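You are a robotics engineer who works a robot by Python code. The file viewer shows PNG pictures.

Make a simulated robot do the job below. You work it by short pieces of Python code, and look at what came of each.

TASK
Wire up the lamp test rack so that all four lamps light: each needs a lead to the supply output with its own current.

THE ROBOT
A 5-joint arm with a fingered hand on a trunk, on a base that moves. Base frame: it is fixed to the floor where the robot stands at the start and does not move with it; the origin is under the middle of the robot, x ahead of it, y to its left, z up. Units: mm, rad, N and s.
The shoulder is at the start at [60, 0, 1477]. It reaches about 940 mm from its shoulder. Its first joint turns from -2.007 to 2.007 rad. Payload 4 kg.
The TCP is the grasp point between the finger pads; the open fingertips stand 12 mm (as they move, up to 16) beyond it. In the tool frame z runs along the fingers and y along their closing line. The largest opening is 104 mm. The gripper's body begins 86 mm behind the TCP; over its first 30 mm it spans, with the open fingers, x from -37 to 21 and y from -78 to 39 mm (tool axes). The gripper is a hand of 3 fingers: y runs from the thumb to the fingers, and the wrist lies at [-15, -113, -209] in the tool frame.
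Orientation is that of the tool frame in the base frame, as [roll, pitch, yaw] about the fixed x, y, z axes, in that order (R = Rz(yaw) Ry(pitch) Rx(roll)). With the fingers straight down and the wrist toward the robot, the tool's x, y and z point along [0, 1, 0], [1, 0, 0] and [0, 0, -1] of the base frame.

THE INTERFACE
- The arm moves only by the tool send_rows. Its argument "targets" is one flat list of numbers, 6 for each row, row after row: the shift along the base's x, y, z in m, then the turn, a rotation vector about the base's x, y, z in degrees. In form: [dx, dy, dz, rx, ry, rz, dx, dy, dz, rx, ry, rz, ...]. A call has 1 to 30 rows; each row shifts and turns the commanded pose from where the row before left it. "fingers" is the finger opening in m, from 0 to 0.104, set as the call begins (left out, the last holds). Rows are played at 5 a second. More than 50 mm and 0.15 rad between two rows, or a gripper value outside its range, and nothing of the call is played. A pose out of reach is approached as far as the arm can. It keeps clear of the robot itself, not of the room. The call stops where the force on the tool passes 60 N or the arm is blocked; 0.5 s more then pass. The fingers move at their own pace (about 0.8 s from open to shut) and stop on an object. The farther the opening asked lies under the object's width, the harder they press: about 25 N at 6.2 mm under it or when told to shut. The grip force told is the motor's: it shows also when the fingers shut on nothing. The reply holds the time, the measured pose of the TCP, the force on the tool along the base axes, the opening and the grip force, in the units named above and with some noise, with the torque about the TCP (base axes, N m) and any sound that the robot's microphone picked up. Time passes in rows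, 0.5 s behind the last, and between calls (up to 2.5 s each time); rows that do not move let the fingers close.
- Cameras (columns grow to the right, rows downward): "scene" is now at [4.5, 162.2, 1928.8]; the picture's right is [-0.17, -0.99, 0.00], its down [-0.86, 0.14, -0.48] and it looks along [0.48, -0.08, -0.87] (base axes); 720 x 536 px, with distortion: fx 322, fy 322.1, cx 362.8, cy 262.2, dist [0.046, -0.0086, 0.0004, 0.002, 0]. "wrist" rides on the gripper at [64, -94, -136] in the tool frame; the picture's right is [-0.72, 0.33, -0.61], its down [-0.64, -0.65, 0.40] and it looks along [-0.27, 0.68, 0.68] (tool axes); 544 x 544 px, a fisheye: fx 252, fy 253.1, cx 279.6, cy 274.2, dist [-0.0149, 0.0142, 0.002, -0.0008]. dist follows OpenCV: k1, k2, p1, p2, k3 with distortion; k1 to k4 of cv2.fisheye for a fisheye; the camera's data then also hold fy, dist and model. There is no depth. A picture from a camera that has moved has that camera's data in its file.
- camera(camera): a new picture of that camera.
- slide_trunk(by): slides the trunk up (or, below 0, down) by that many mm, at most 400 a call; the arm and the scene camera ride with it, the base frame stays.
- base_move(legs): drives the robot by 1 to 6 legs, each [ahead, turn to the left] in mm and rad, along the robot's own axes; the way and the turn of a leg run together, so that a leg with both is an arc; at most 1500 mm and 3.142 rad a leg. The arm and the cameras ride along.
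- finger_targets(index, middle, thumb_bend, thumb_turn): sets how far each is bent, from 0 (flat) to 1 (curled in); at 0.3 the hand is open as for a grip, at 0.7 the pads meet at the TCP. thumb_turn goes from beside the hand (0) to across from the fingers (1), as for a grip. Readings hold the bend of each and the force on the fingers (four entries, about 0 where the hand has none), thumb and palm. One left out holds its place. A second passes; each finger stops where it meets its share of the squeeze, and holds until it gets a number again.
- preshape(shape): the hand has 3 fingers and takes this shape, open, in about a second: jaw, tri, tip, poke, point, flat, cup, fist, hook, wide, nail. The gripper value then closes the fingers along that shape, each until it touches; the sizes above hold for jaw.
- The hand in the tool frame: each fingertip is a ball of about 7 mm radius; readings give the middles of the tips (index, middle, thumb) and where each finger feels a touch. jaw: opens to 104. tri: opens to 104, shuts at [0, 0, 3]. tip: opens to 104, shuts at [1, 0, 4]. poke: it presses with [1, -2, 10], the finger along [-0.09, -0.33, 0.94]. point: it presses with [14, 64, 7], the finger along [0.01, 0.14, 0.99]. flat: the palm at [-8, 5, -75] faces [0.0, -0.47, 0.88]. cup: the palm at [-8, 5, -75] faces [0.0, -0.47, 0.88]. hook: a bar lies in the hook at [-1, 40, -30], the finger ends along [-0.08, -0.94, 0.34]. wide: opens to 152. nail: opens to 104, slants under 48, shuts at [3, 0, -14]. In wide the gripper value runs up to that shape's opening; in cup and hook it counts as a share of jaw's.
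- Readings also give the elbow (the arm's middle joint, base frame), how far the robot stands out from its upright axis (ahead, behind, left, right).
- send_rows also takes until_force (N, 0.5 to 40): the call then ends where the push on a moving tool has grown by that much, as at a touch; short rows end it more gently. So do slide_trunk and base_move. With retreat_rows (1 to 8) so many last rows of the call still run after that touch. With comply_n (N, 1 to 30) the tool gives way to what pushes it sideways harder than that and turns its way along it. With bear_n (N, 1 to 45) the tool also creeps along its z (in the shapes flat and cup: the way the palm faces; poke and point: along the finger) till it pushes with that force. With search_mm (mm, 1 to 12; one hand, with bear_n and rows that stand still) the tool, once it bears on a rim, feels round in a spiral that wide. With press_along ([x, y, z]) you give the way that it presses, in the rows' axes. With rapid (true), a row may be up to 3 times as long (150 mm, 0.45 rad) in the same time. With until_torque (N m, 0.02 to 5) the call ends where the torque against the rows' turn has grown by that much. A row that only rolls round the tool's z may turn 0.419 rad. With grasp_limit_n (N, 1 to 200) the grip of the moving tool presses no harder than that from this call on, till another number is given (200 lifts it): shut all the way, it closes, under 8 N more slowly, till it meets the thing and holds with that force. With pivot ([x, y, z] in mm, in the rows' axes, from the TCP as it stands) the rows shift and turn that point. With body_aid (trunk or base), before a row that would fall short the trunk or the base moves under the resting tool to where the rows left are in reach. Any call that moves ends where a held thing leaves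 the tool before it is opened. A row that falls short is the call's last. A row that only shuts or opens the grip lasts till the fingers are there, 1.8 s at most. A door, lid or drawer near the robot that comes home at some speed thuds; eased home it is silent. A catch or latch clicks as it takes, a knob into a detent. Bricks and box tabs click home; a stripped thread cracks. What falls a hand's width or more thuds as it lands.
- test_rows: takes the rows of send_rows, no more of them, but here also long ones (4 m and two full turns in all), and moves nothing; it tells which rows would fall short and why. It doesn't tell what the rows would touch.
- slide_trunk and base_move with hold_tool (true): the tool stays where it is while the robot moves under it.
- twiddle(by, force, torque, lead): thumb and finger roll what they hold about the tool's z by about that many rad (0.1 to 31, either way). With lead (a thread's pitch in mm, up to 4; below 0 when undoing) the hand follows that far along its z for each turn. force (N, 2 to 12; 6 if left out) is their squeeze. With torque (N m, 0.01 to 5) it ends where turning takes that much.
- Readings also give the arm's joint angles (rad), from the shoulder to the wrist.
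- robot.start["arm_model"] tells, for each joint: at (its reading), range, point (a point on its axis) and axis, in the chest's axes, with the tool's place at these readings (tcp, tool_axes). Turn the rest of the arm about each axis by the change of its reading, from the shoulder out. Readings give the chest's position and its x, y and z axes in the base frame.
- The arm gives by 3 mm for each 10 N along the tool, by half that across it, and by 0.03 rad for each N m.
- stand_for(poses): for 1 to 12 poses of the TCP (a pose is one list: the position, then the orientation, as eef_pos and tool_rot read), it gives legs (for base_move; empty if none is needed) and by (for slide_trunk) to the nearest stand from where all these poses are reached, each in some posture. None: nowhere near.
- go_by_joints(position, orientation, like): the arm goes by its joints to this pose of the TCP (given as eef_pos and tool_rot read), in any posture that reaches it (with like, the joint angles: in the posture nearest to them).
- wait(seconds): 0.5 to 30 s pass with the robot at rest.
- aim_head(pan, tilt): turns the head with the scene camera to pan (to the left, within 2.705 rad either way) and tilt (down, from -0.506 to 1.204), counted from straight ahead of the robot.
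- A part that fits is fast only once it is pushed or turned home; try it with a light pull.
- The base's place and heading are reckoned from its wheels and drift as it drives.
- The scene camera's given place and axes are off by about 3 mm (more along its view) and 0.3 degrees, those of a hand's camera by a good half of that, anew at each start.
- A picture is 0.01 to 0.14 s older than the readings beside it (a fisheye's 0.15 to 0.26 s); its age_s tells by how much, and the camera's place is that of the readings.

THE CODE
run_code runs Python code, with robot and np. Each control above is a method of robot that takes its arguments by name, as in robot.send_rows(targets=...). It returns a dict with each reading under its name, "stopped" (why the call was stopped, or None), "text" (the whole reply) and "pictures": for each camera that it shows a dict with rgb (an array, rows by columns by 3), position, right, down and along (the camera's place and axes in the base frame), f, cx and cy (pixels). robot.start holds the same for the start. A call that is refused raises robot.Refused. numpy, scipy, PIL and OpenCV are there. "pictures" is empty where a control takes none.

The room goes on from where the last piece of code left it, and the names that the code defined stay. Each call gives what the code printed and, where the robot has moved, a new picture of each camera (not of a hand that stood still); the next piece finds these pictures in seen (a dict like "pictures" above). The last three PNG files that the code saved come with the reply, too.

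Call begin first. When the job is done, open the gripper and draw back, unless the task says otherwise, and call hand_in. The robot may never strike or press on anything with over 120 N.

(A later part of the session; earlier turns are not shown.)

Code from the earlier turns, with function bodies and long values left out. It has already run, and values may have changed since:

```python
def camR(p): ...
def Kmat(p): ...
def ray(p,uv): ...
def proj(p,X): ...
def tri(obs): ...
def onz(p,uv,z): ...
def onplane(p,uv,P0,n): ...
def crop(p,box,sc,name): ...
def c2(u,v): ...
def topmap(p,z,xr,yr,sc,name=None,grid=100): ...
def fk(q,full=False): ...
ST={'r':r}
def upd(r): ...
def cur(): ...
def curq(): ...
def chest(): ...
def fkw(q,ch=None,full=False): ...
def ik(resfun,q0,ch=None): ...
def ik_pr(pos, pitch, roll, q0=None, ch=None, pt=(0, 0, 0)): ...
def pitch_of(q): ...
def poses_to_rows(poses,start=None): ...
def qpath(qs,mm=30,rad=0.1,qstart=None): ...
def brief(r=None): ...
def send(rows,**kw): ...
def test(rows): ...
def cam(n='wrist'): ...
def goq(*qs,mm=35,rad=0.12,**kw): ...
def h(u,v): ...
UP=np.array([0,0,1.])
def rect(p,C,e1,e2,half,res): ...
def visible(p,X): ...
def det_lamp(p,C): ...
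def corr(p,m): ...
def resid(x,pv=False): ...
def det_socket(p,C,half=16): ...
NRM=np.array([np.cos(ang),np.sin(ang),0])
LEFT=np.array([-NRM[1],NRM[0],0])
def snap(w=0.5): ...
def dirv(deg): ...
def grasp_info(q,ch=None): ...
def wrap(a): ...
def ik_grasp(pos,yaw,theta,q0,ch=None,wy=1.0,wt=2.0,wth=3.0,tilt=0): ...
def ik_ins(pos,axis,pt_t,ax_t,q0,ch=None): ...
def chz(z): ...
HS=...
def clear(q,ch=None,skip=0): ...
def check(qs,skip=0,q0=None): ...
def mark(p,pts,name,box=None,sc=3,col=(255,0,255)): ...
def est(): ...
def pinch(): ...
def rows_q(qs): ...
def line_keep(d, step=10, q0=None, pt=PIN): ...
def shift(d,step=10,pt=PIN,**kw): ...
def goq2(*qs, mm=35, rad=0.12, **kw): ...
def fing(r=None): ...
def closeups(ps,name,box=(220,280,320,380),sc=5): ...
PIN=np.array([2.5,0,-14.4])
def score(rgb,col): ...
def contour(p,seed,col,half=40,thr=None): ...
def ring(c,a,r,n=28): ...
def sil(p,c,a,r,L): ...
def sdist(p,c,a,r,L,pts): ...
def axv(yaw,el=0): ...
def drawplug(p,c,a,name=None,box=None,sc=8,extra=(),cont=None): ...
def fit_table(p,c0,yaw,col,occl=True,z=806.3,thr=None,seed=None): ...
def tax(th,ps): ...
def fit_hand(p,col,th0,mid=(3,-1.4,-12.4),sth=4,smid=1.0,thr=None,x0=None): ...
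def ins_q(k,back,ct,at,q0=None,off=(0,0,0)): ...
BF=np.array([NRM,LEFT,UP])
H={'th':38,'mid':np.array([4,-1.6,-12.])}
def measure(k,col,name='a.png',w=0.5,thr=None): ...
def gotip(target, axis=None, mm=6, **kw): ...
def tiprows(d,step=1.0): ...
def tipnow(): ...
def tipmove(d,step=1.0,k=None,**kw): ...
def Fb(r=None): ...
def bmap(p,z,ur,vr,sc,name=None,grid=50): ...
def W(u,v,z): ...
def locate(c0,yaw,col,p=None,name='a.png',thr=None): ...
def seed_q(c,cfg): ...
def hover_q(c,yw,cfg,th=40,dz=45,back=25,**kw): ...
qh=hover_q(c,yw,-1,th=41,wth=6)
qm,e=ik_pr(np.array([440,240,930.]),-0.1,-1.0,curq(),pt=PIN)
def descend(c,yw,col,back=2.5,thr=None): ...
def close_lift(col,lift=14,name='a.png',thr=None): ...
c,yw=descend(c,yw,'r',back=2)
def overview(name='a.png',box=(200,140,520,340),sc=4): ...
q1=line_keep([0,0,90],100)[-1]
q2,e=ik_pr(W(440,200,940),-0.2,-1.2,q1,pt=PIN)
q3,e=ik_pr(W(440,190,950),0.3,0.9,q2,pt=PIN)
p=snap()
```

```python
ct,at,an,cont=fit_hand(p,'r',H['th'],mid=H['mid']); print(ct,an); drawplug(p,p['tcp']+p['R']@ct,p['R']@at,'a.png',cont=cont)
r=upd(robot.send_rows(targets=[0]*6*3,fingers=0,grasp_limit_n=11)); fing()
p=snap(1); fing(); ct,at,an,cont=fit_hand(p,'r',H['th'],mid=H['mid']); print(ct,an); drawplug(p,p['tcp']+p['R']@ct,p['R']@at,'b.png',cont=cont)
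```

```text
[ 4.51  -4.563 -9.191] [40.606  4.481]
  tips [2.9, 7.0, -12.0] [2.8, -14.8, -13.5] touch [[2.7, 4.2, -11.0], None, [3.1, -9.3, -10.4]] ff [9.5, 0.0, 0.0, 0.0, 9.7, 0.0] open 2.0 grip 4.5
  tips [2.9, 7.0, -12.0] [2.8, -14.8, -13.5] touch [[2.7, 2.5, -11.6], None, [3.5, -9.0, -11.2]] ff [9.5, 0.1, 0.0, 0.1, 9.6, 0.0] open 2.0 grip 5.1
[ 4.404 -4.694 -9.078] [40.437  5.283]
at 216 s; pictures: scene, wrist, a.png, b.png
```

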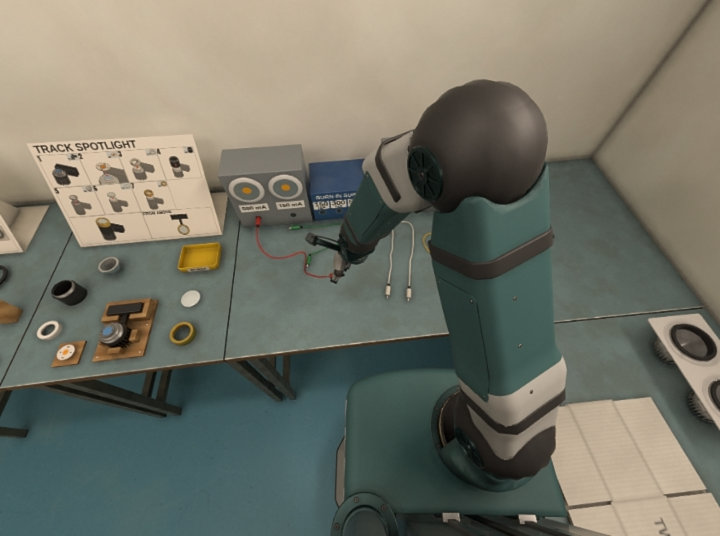

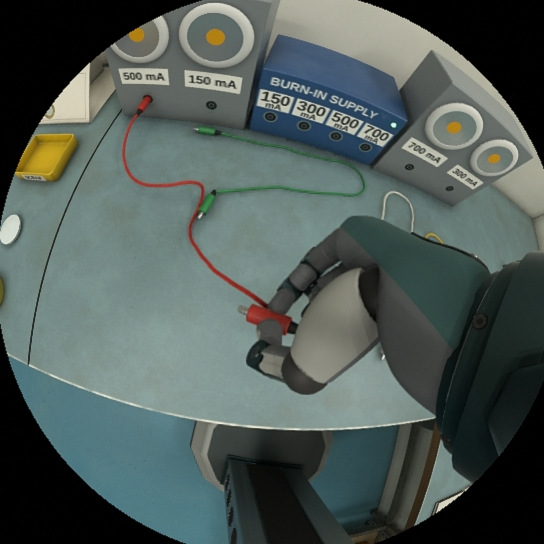

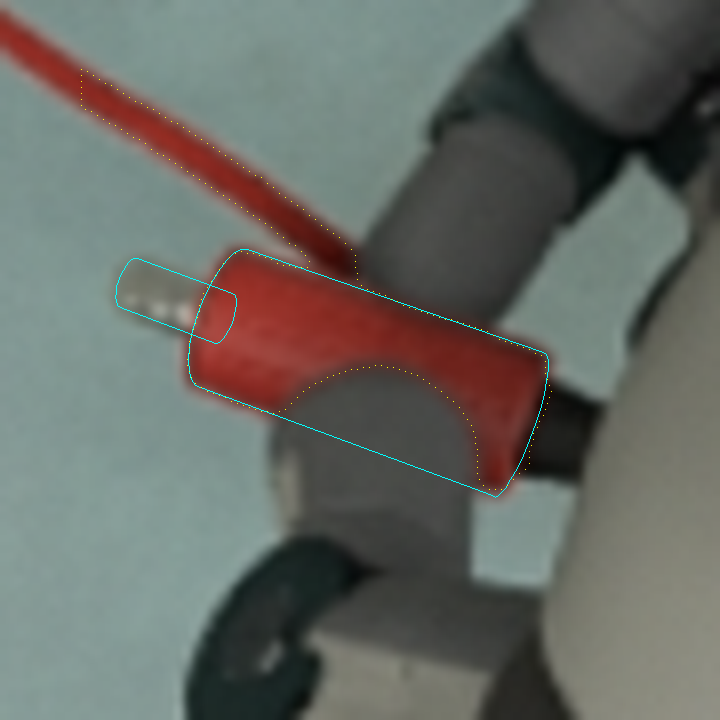

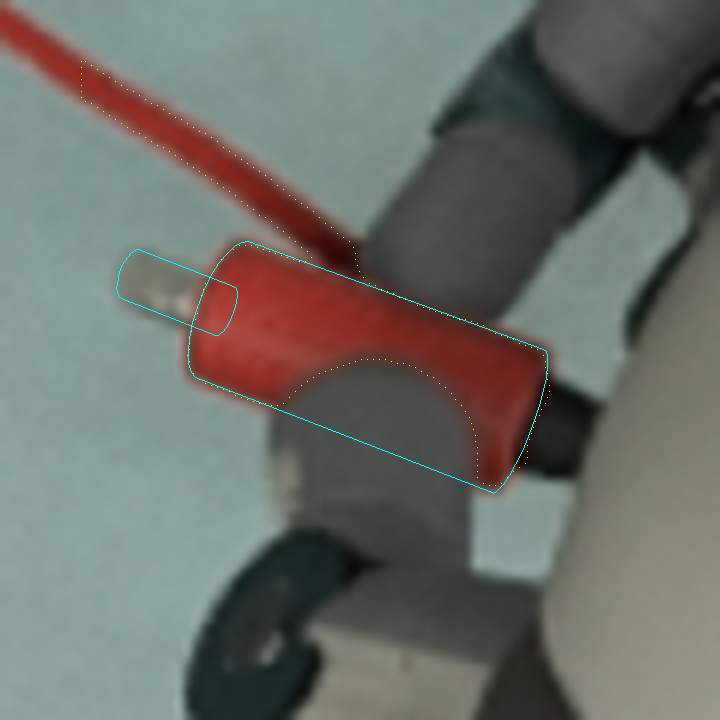

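```python
q1,e=ik_pr(W(390,330,1080),0.4,0.9,curq(),pt=PIN)
q2,e=ik_pr(W(370,440,1090),0.4,0.9,q1,pt=PIN)
q3,e=ik_pr(W(350,430,960),0.5,0.9,q2,pt=PIN); print(q1,q2,q3)
check([q1,q2,q3]); r=goq2(q1,q2,q3,mm=20,rad=0.1); brief(); fing()
p=snap(); bmap(p,805,(280,760),(0,560),2.0,'b.png'); overview()
```

```text
[-0.846  0.199  2.132  0.41   0.9  ] [-1.024  0.361  1.865  0.516  0.9  ] [-1.042  0.557  2.068  0.017  0.9  ]
clear bench 135 (0) rack 162 (2)
t 221.2 pos [293.3, 470.1, 946.1] q [-1.04   0.555  2.066  0.021  0.901] F [-0.3, -0.2, 0.5] open 1.8 grip 5.1  
  tips [2.9, 7.0, -12.0] [2.5, -14.1, -13.4] touch [[3.7, 3.4, -10.3], None, [2.0, -9.8, -9.7]] ff [8.9, 0.0, 0.1, 0.0, 8.8, 0.0] open 1.8 grip 5.1
at 222 s; pictures: scene, wrist, b.png, a.png
```

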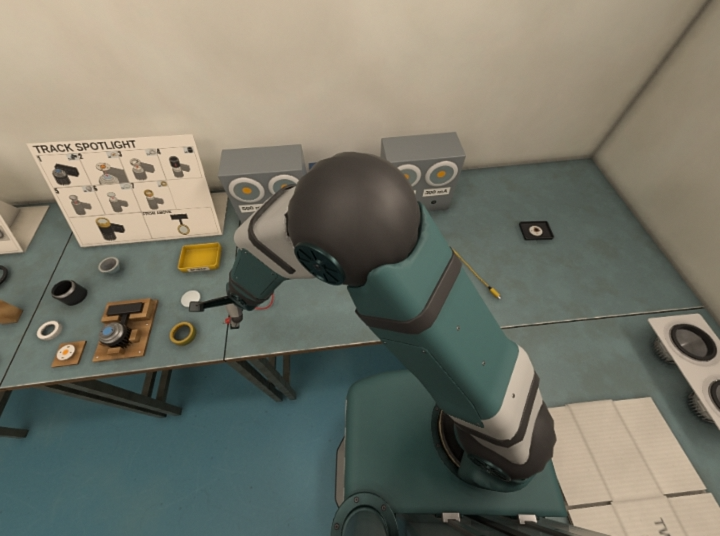

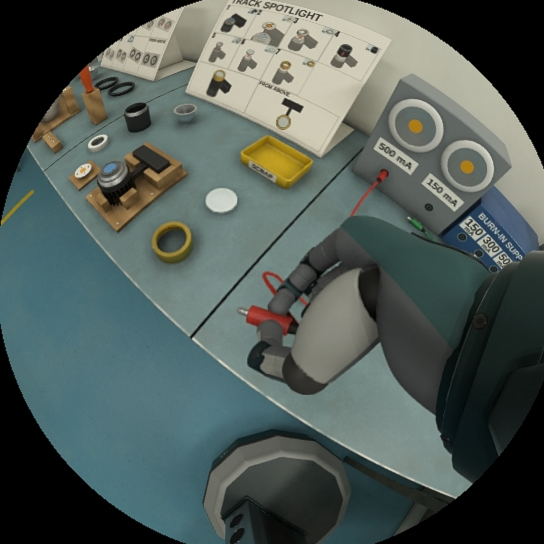

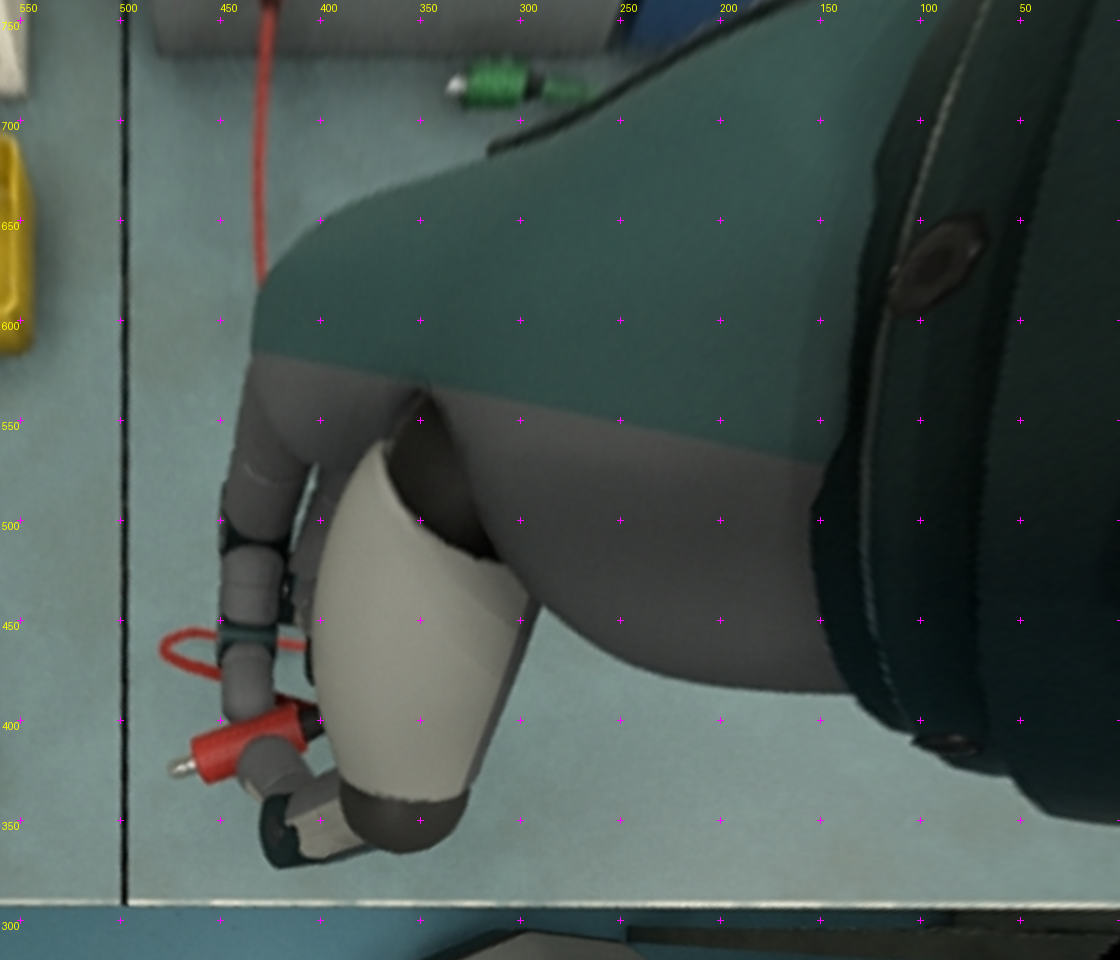

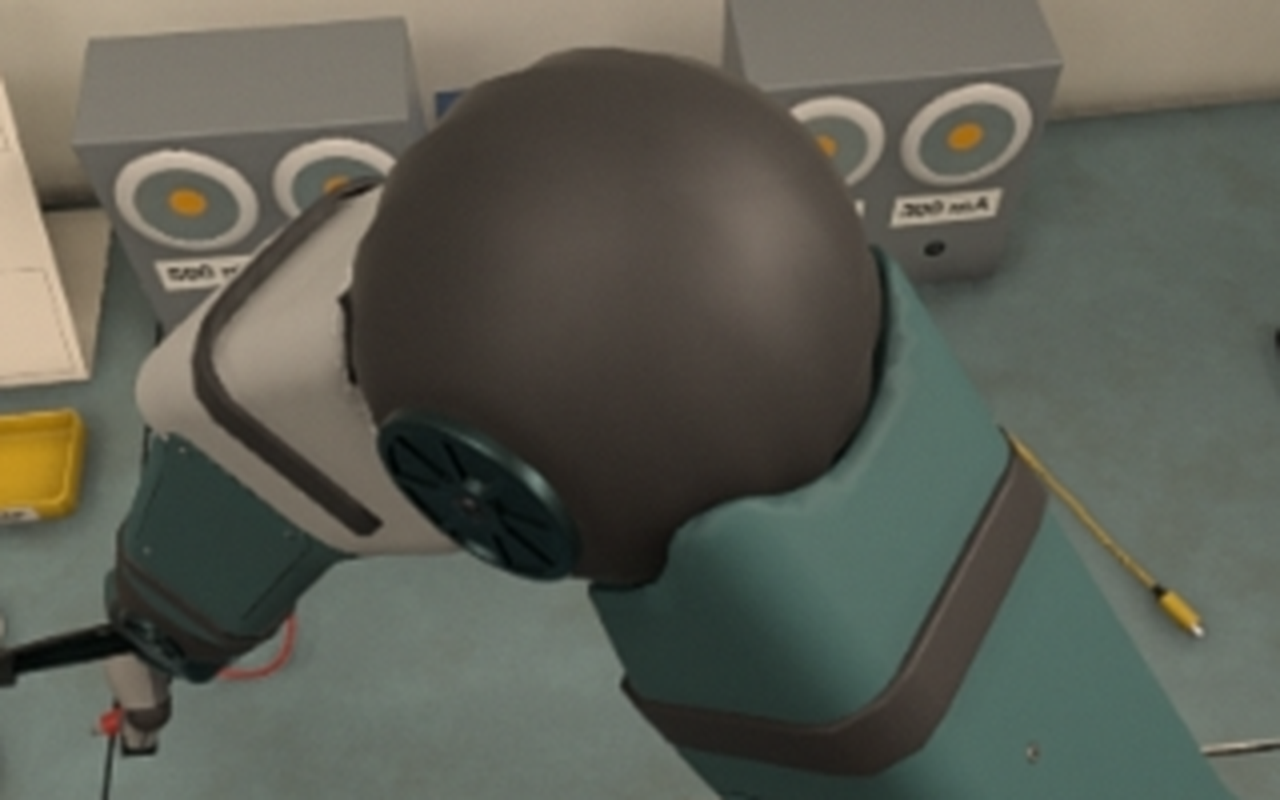

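```python
def place_q(pos,cfg,th=None,q0=None):
    th=H['th']+1 if th is None else th
    q,e=ik_grasp(pos,0,th,seed_q(pos,cfg) if q0 is None else q0,wy=0,wt=6); print('place q',q,{a:round(float(b),1) for a,b in grasp_info(q).items()}); return q
def put_down(rise=70):
    r=shift([0,0,-30],2.5,until_force=1.8); brief(); fing(); print(pinch())
    r=upd(robot.send_rows(targets=[0,0,0.001,0,0,0]+[0]*12,fingers=0.026)); fing()
    r=shift([0,0,rise],12); brief()
q1=place_q(W(385,310,890),1); q2=place_q(W(385,280,825),1)
check([q1,q2]); r=goq2(q1,q2,mm=15,rad=0.1); brief(); fing()
put_down()
q,e=ik_pr(W(520,170,930),0.1,0.3,curq(),pt=PIN); check([q]); r=goq2(q); brief()
p=snap(); bmap(p,805,(280,760),(0,560),2.0,'b.png'); overview()
```

```text
place q [-0.82   0.82   2.419 -1.014  0.955] {'yaw': 96.3, 'theta': 40.4, 'ytilt': -0.0}
place q [-0.767  1.056  2.354 -1.185  0.955] {'yaw': 93.3, 'theta': 40.4, 'ytilt': -0.0}
clear bench 13 (5) rack 150 (3)
t 225.5 pos [346.0, 330.7, 811.6] q [-0.773  1.059  2.354 -1.189  0.958] F [0.0, -0.1, 0.0] open 1.8 grip 6.0  
  tips [2.9, 7.0, -12.0] [2.5, -14.1, -13.4] touch [[2.1, 3.0, -10.3], None, [1.7, -8.6, -9.9]] ff [8.5, 0.0, 0.1, 0.0, 8.4, 0.0] open 1.8 grip 6.0
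t 227.4 pos [347.9, 332.8, 799.6] q [-0.771  1.098  2.327 -1.197  0.958] F [0.6, -0.8, 1.7] open 1.8 grip 6.6 STOP: stopped in row 7: the force on the tool changed by as much as was asked; the commanded pose now lies on the row's line, as far along as the tool got
  tips [2.9, 7.0, -12.0] [2.4, -13.2, -13.9] touch [[1.9, 3.1, -9.5], None, [1.9, -8.5, -10.1]] ff [10.2, 0.0, 0.0, 0.1, 9.9, 0.0] open 1.8 grip 6.6
[347.915 325.083 812.209]
  tips [1.8, 20.7, -14.3] [2.1, -20.6, -14.8] touch None ff [0.0, 0.0, 0.0, 0.0, 0.1, 0.0] open 26.8 grip 0.1
t 230.1 pos [345.8, 331.9, 871.7] q [-0.773  0.84   2.471 -1.084  0.958] F [-0.7, 0.1, -0.2] open 27.2 grip 0.0  
clear bench 47 (0) rack 146 (11)
t 232.4 pos [491.4, 227.7, 917.4] q [-0.436  0.702  1.791  0.548  0.298] F [1.3, 0.2, -0.5] open 27.1 grip 0.0
at 233 s; pictures: scene, wrist, b.png, a.png
```

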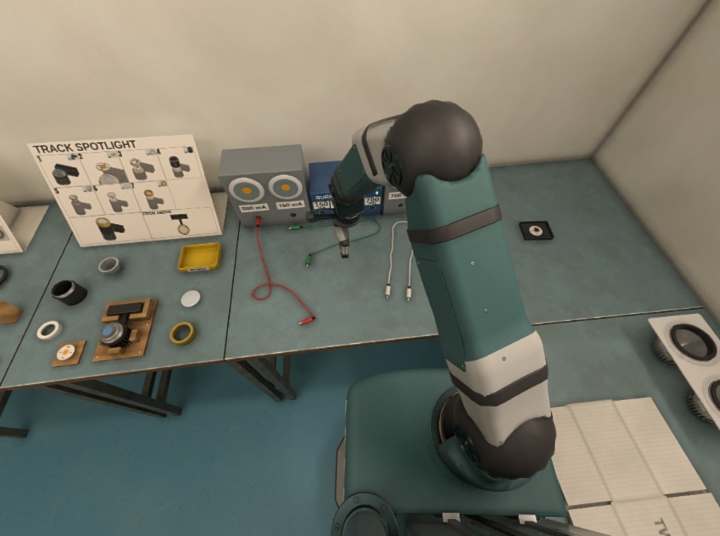

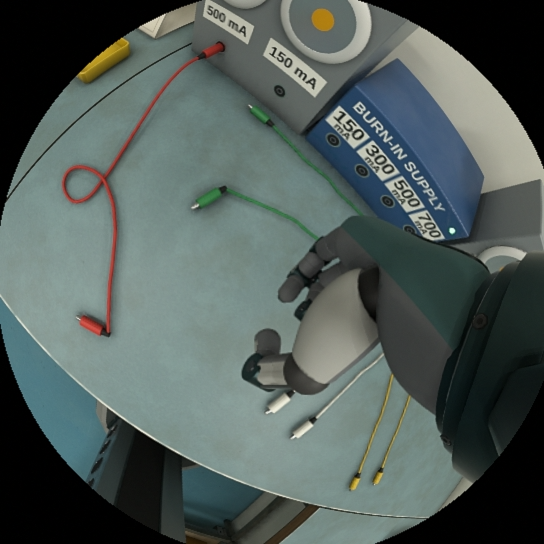

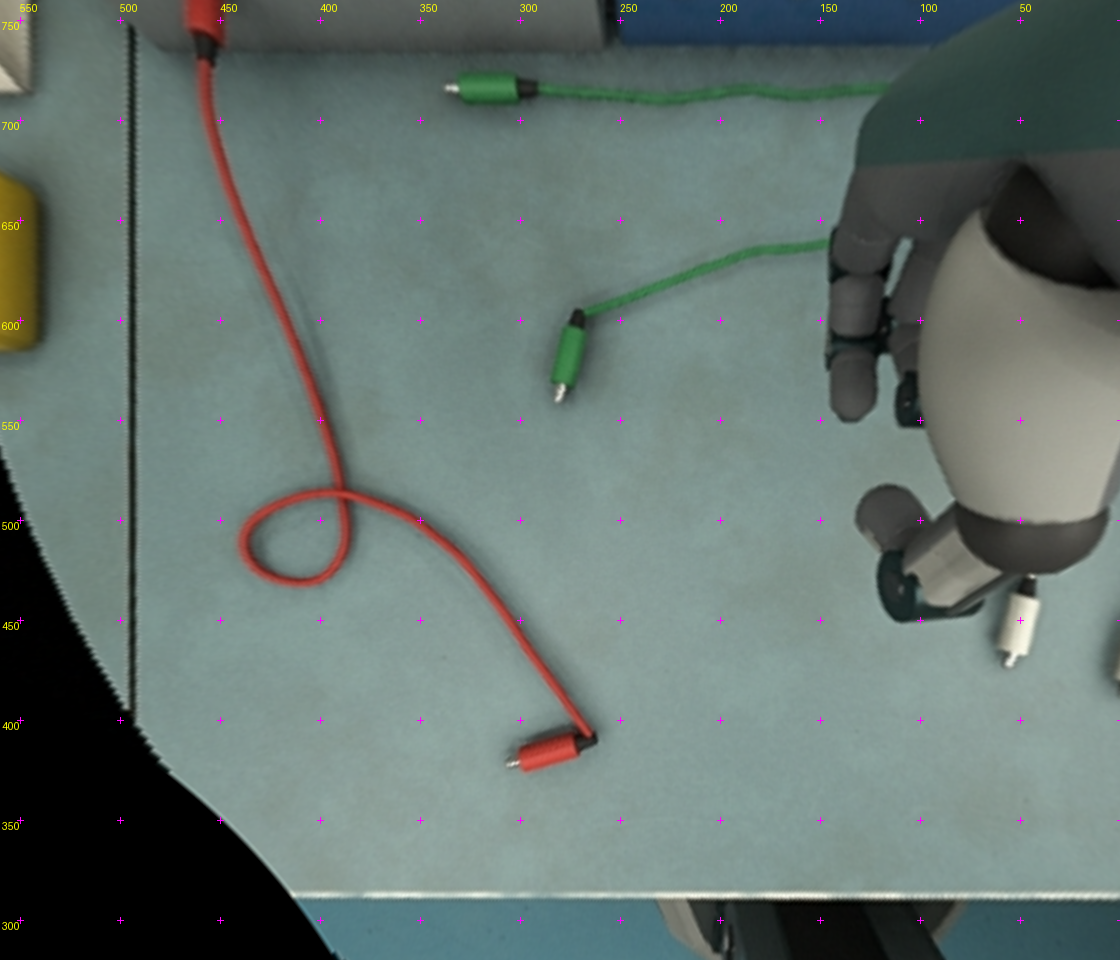

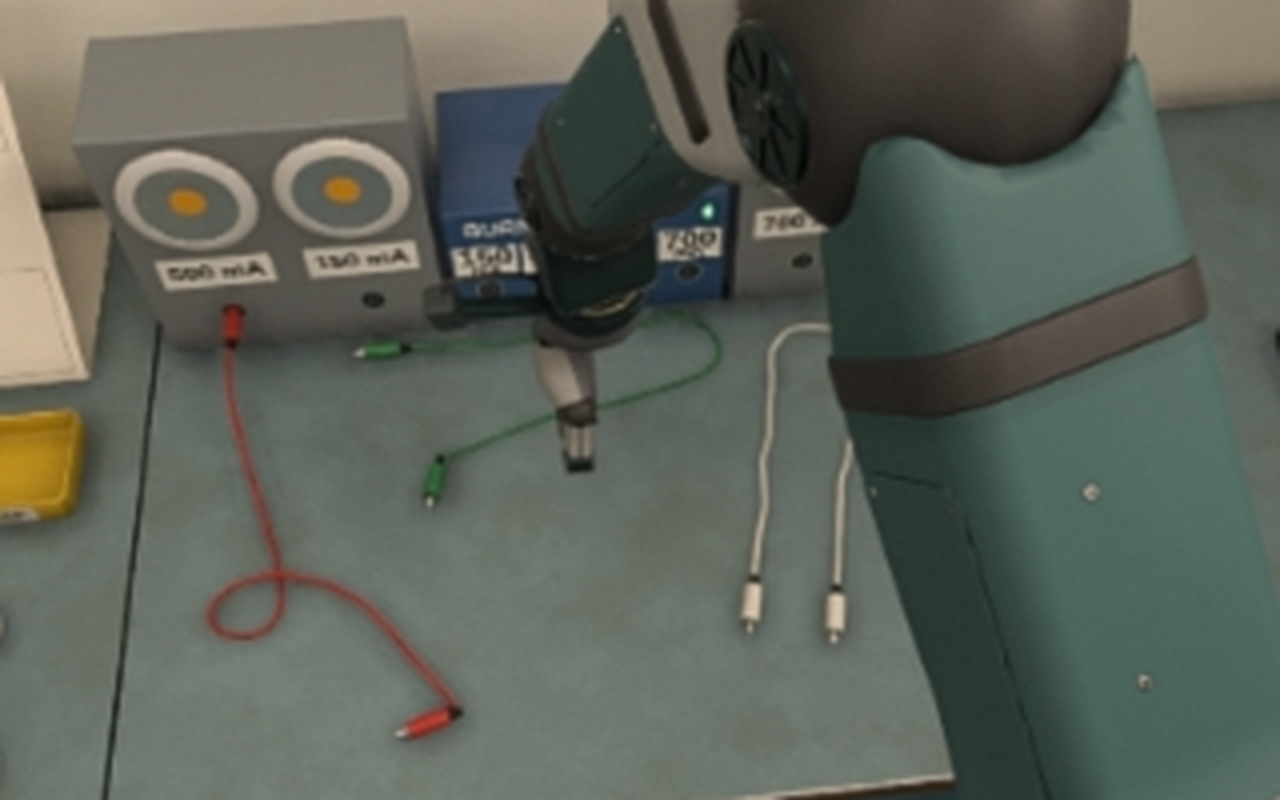

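```python
r=upd(robot.preshape(shape='point')); print(r['fingertips'],r['bend'])
FT=np.array(r['fingertips'][0])
q,e=ik_pr(W(690,300,860),0.95,0.0,curq(),pt=FT); print(q,e); P_,R_=fkw(q); print(BF@R_)
HS_nail=HS.copy()
HS_point=np.vstack([[(*FT,7.5),(FT[0]-2,FT[1]-4,FT[2]-30,8.5),(8,52,-55,10),(3,35,-80,13),(-12,42,-45,10),(-12,15,-30,9),(0,-25,-35,12)],HS[11:]])
HS=HS_point; check([q]); r=goq2(q); brief()
p=snap(); mark(p,[p['tcp']+p['R']@FT,W(716,316,806)],'a.png',(200,170,380,350),5)
```

```text
[[13.8, 65.9, -2.1], [-9.4, -8.3, -55.6], [19.0, 34.9, -27.9]] [0.26, 0.98, 0.97, 0.6]
[-0.531  1.025  1.761 -0.595  0.   ] 1.5161916504031643e-12
[[-0.4    0.875  0.275]
 [ 0.917  0.381  0.12 ]
 [-0.     0.3   -0.954]]
clear bench 44 (0) rack 33 (0)
t 236.6 pos [605.0, 335.7, 837.4] q [-0.529  1.028  1.754 -0.592 -0.005] F [0.0, 0.5, 1.2] open 96.0 grip 0.1
at 237 s; pictures: scene, wrist, a.png
```

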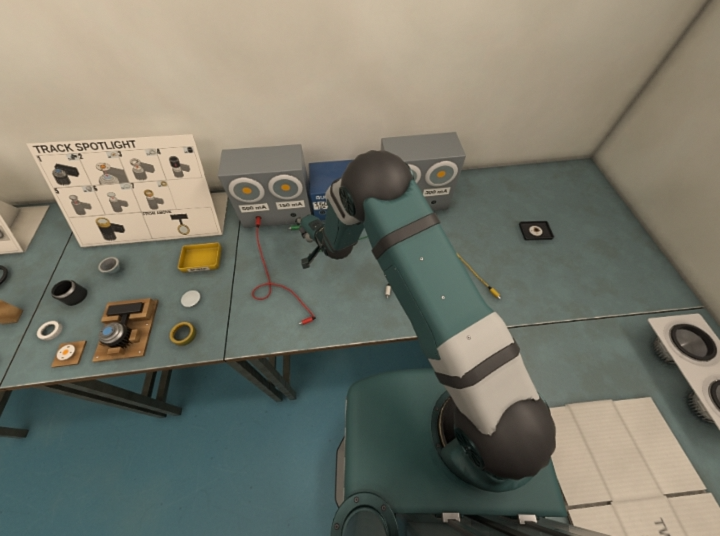

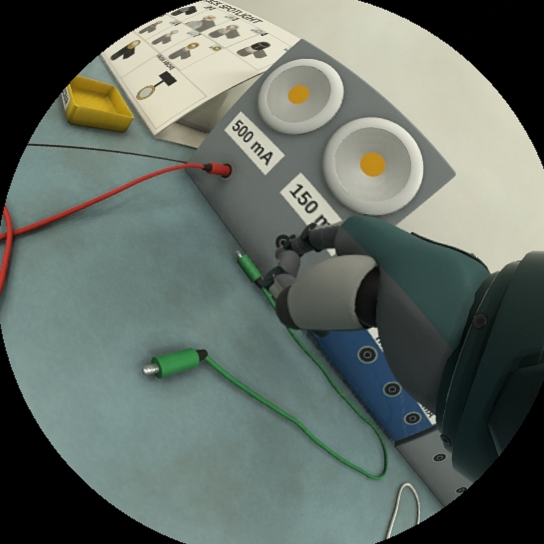

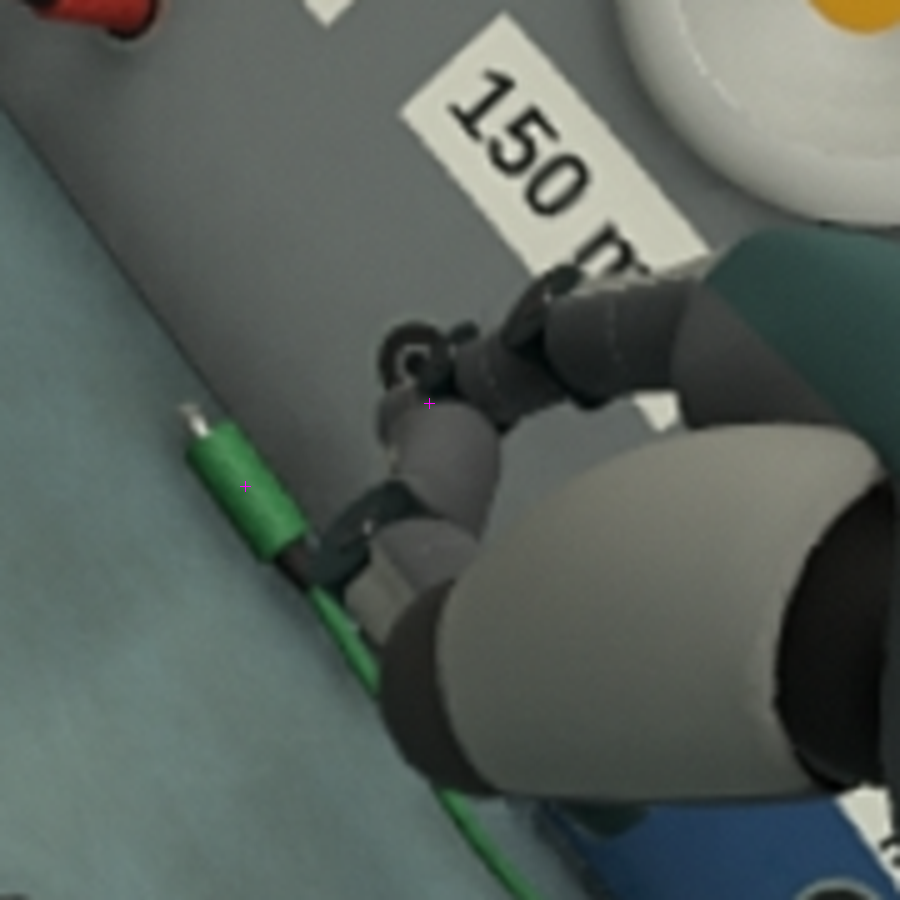

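```python
print(ST['r']['fingertips'],ST['r']['bend'])
r=shift([0,0,30],15)
r=upd(robot.finger_targets(thumb_bend=0.3,thumb_turn=0.0)); r=upd(robot.wait(seconds=0.5)); print(r['fingertips'],r['bend'])
p=snap(); mark(p,[p['tcp']+p['R']@t for t in p['tips']],'a.png',(150,130,400,380),4)
```

```text
[[13.7, 63.3, 0.0], [-10.0, -6.8, -58.0], [16.7, 30.3, -26.4]] [0.29, 1.0, 0.98, 0.88]
[[13.7, 63.3, 0.0], [-10.0, -6.8, -58.0], [35.5, -30.0, 1.9]] [0.29, 1.0, 0.35, 0.8]
at 240 s; pictures: scene, wrist, a.png
```

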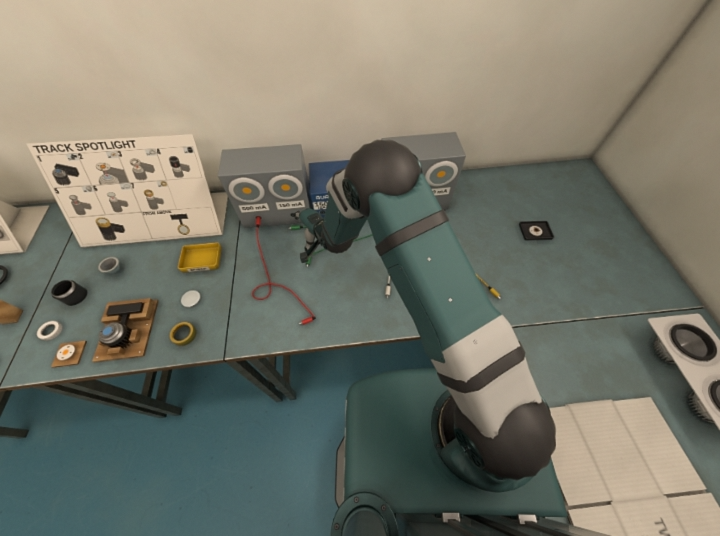

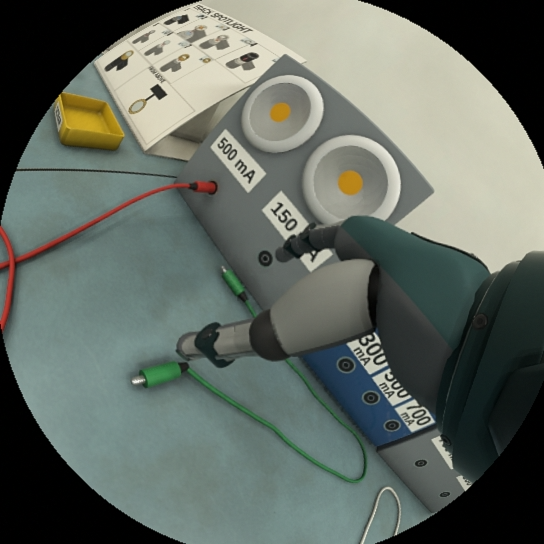

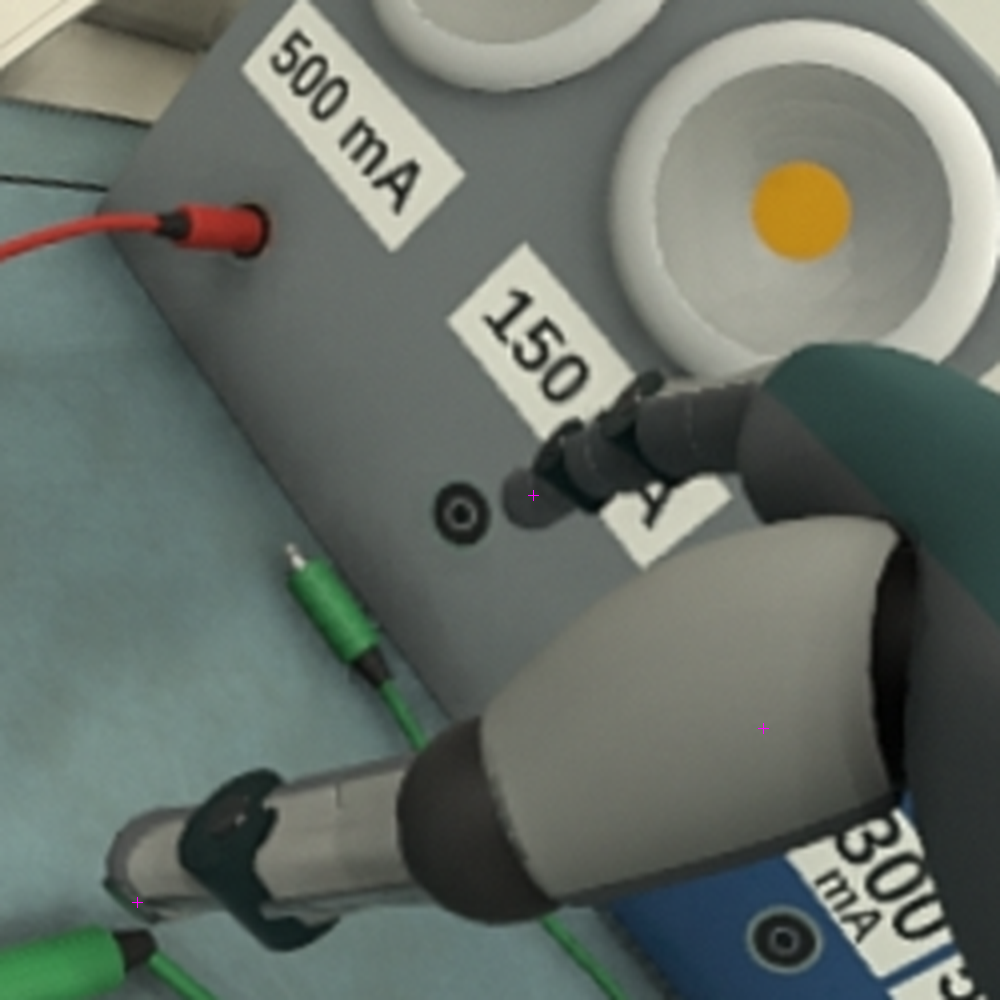

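```python
ps=[]
for b,t in ((0.0,0.0),(0.6,0.0),(1.0,0.0),(1.0,1.0)):
    r=upd(robot.finger_targets(thumb_bend=b,thumb_turn=t)); r=upd(robot.wait(seconds=1)); P_,R_=est()
    T=np.array(r['fingertips']); print(b,t,r['fingertips'],r['bend'],'height of thumb over index',(R_@(T[2]-T[0]))[2]); ps.append(snap(0))
closeups(ps,'a.png',box=(150,200,390,420),sc=2)
```

```text
0.0 0.0 [[13.7, 63.3, 0.0], [-10.0, -6.8, -58.0], [69.5, -74.0, -30.2]] [0.29, 1.0, 0.03, 0.52] height of thumb over index -12.467936682244419
0.6 0.0 [[13.7, 63.3, 0.0], [-10.0, -6.8, -58.0], [81.1, -26.8, -26.8]] [0.29, 1.0, 0.34, 0.39] height of thumb over index -1.6463984327019778
1.0 0.0 [[13.7, 63.3, 0.0], [-10.0, -6.8, -58.0], [52.1, 30.8, -34.8]] [0.29, 1.0, 1.0, 0.49] height of thumb over index 23.330807212343153
1.0 1.0 [[13.7, 63.3, 0.0], [-10.0, -6.8, -58.0], [13.9, 33.0, -25.3]] [0.29, 1.0, 1.0, 0.9] height of thumb over index 15.081031948961067
at 249 s; pictures: scene, wrist, a.png
```

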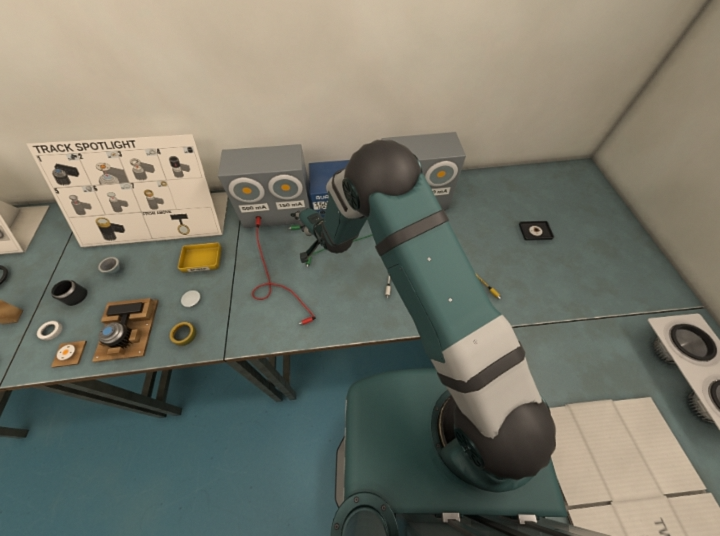

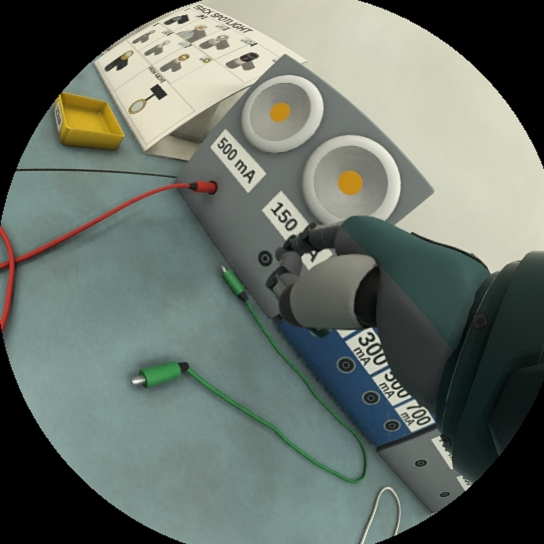

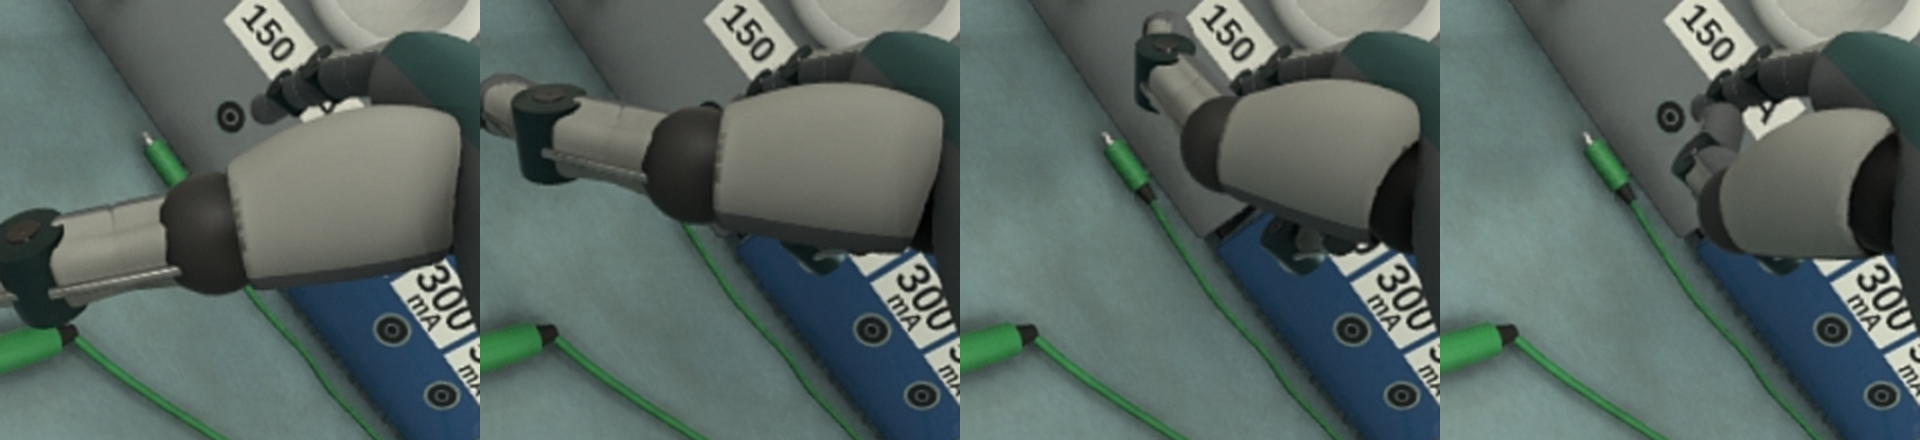

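```python
FT=np.array([13.7,63.3,0.])
HS=np.vstack([[(*FT,7.5),(12,61,-22,8),(10,54,-45,9),(5,32,-80,13),(-10,27,-33,9),(17,8,-18,10),(14,33,-25,8)],HS_nail[11:]])
def ftip(): p,R=est(); return BF@(p+R@FT)
q,e=ik_pr(W(712,306,832),0.78,0.0,curq(),pt=FT); check([q]); r=goq2(q,mm=15); brief(); print(ftip())
r=shift(NRM*22,1.5,pt=FT,until_force=1.5); brief(); fing(); print(ftip())
p=snap(); mark(p,[p['tcp']+p['R']@FT,W(716,316,806)],'a.png',(220,200,340,320),7)
```

```text
clear bench 24 (0) rack 10 (0)
t 250.6 pos [622.0, 345.8, 824.3] q [-0.527  1.072  1.566 -0.276  0.003] F [-0.2, 0.1, -0.2] open 25.0 grip 0.0  
[711.252 306.331 832.591]
t 254.2 pos [641.8, 348.8, 823.9] q [-0.518  1.103  1.485 -0.229 -0.005] F [-0.2, 0.0, 0.1] open 24.2 grip 0.2 STOP: stopped in row 15: the force on the tool changed by as much as was asked; the commanded pose now lies on the row's line, as far along as the tool got
  tips [14.2, 61.9, -0.3] [14.4, 34.4, -27.5] touch [[11.1, 68.1, 5.4], None, None] ff [0.7, 0.0, 0.0, 0.0, 0.1, 0.0] open 24.2 grip 0.2
[731.199 307.312 833.013]
at 255 s; pictures: scene, wrist, a.png
```

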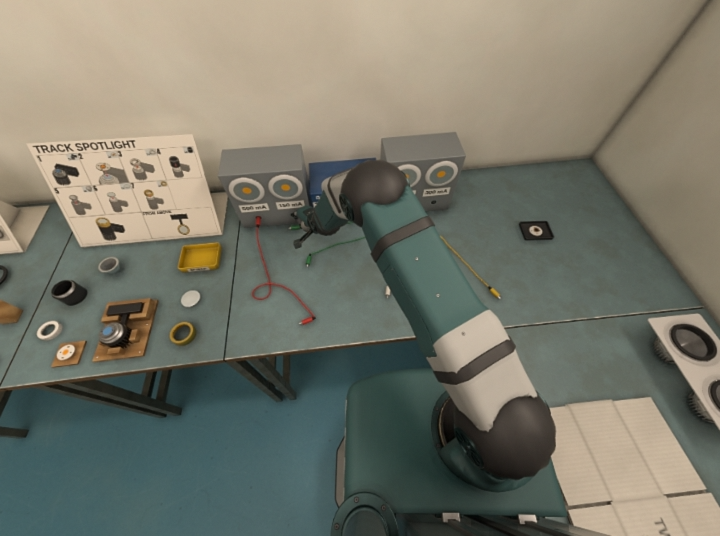

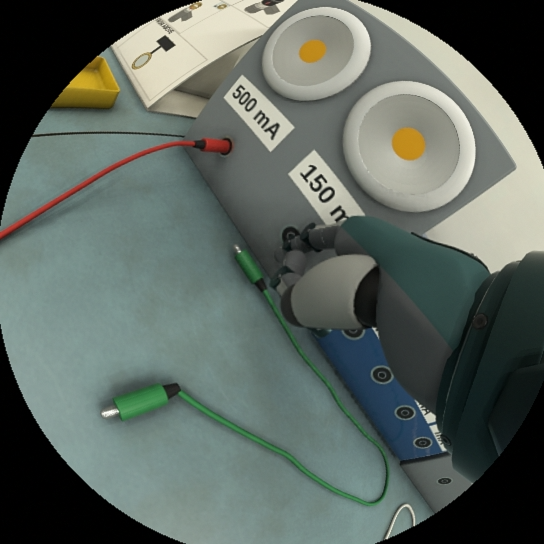

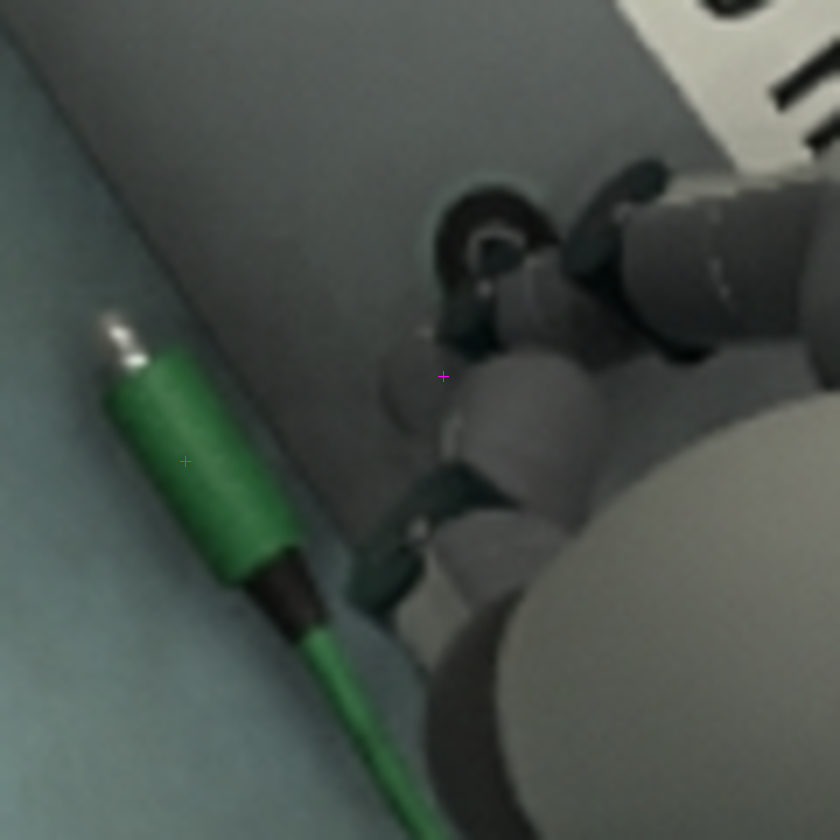

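```python
r=shift(-NRM*1.0,2,pt=FT)
r=shift([0,0,-28],2,pt=FT,until_force=2.5); brief(); fing(); print(ftip()); pa=snap()
if ftip()[2]<816:
    r=shift([0,0,1.0],2,pt=FT)
    r=shift(-NRM*30,3,pt=FT,until_force=4); brief(); fing(); print(ftip())
p=snap(); closeups([pa,p],'a.png',(220,200,340,320),6)
```

```text
t 258.2 pos [640.3, 348.6, 796.0] q [-0.518  1.166  1.454 -0.26  -0.005] F [0.3, -0.1, 0.6] open 25.0 grip 0.2  
  tips [14.7, 62.9, -1.1] [14.4, 34.4, -27.5] touch [[13.4, 61.9, 5.2], None, None] ff [0.8, 0.0, 0.0, 0.1, 0.0, 0.0] open 25.0 grip 0.2
[729.327 306.831 805.356]
t 261.4 pos [613.0, 345.4, 798.7] q [-0.534  1.122  1.567 -0.332  0.009] F [-0.9, 0.5, -0.3] open 25.7 grip 0.0  
  tips [14.1, 62.7, 0.4] [14.4, 34.4, -27.5] touch None ff [0.3, 0.0, 0.1, 0.1, 0.0, 0.1] open 25.7 grip 0.0
[701.898 307.312 807.628]
at 262 s; pictures: scene, wrist, a.png
```

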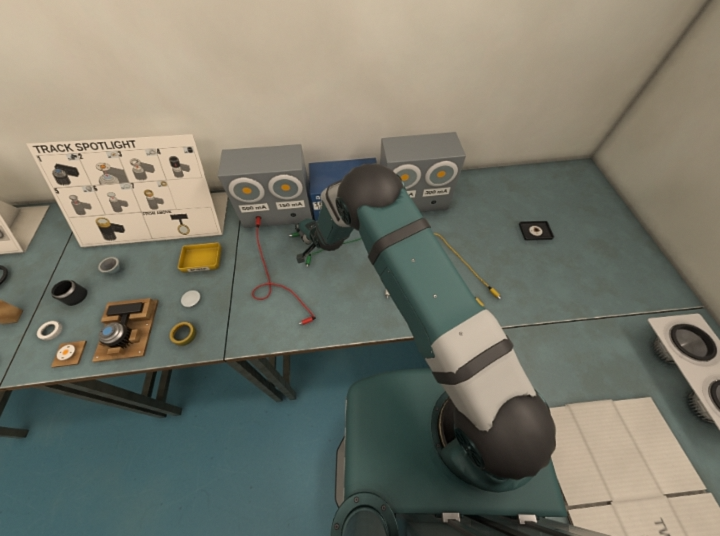

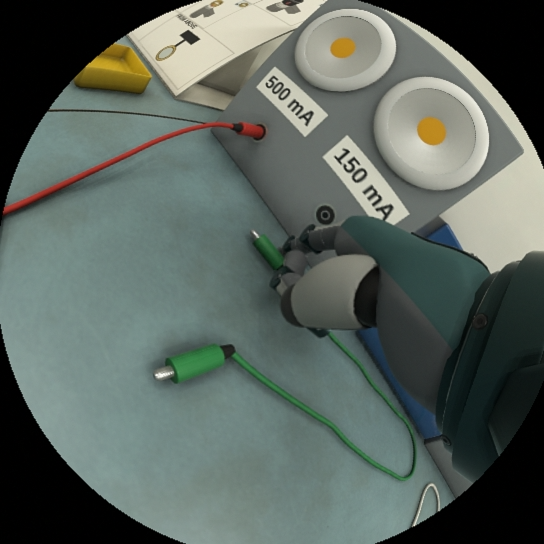

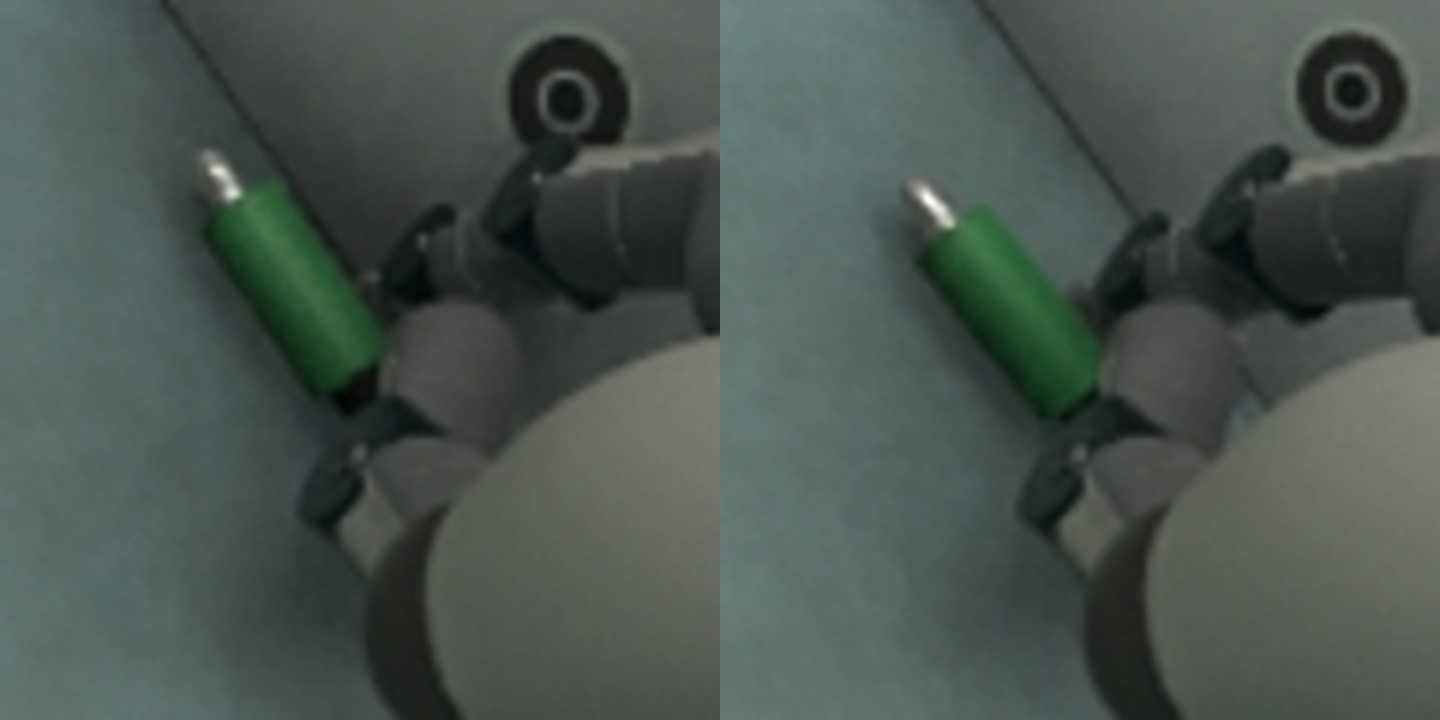

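```python
r=shift(-NRM*38-LEFT*5,3,pt=FT,until_force=4); brief(); print(ftip())
r=shift(NRM*3+UP*80,12,pt=FT); brief()
r=upd(robot.preshape(shape='nail')); r=upd(robot.send_rows(targets=[0]*12,fingers=0.025,grasp_limit_n=25)); HS=HS_nail.copy(); fing()
q,e=ik_pr(W(620,250,880),0.6,0.5,curq(),pt=PIN); check([q]); r=goq2(q); brief()
p=snap(); bmap(p,805,(480,760),(100,460),3.0,'b.png')
c,yw=locate(W(652,314,806),105,'g',p)
```

```text
t 265.1 pos [575.0, 333.4, 796.8] q [-0.55   1.07   1.723 -0.431  0.017] F [0.4, 0.8, 0.9] open 25.9 grip 0.1  
[661.737 300.635 805.464]
t 267.1 pos [578.9, 334.0, 876.5] q [-0.548  0.873  1.805 -0.314  0.016] F [0.1, 1.0, 0.7] open 25.1 grip 0.1  
  tips [2.4, 19.5, -13.8] [3.4, -20.0, -14.8] touch None ff [0.1, 0.0, 0.0, 0.1, 0.1, 0.0] open 25.1 grip 0.1
clear bench 70 (0) rack 55 (2)
t 271.7 pos [585.0, 323.5, 865.7] q [-0.503  0.902  1.707 -0.07   0.499] F [-1.2, 0.1, -1.2] open 25.1 grip 0.0  
plug [606.58  380.041 806.3  ] bench [647.592 304.952 806.3  ] yaw 116.3
at 272 s; pictures: scene, wrist, b.png, a.png
```

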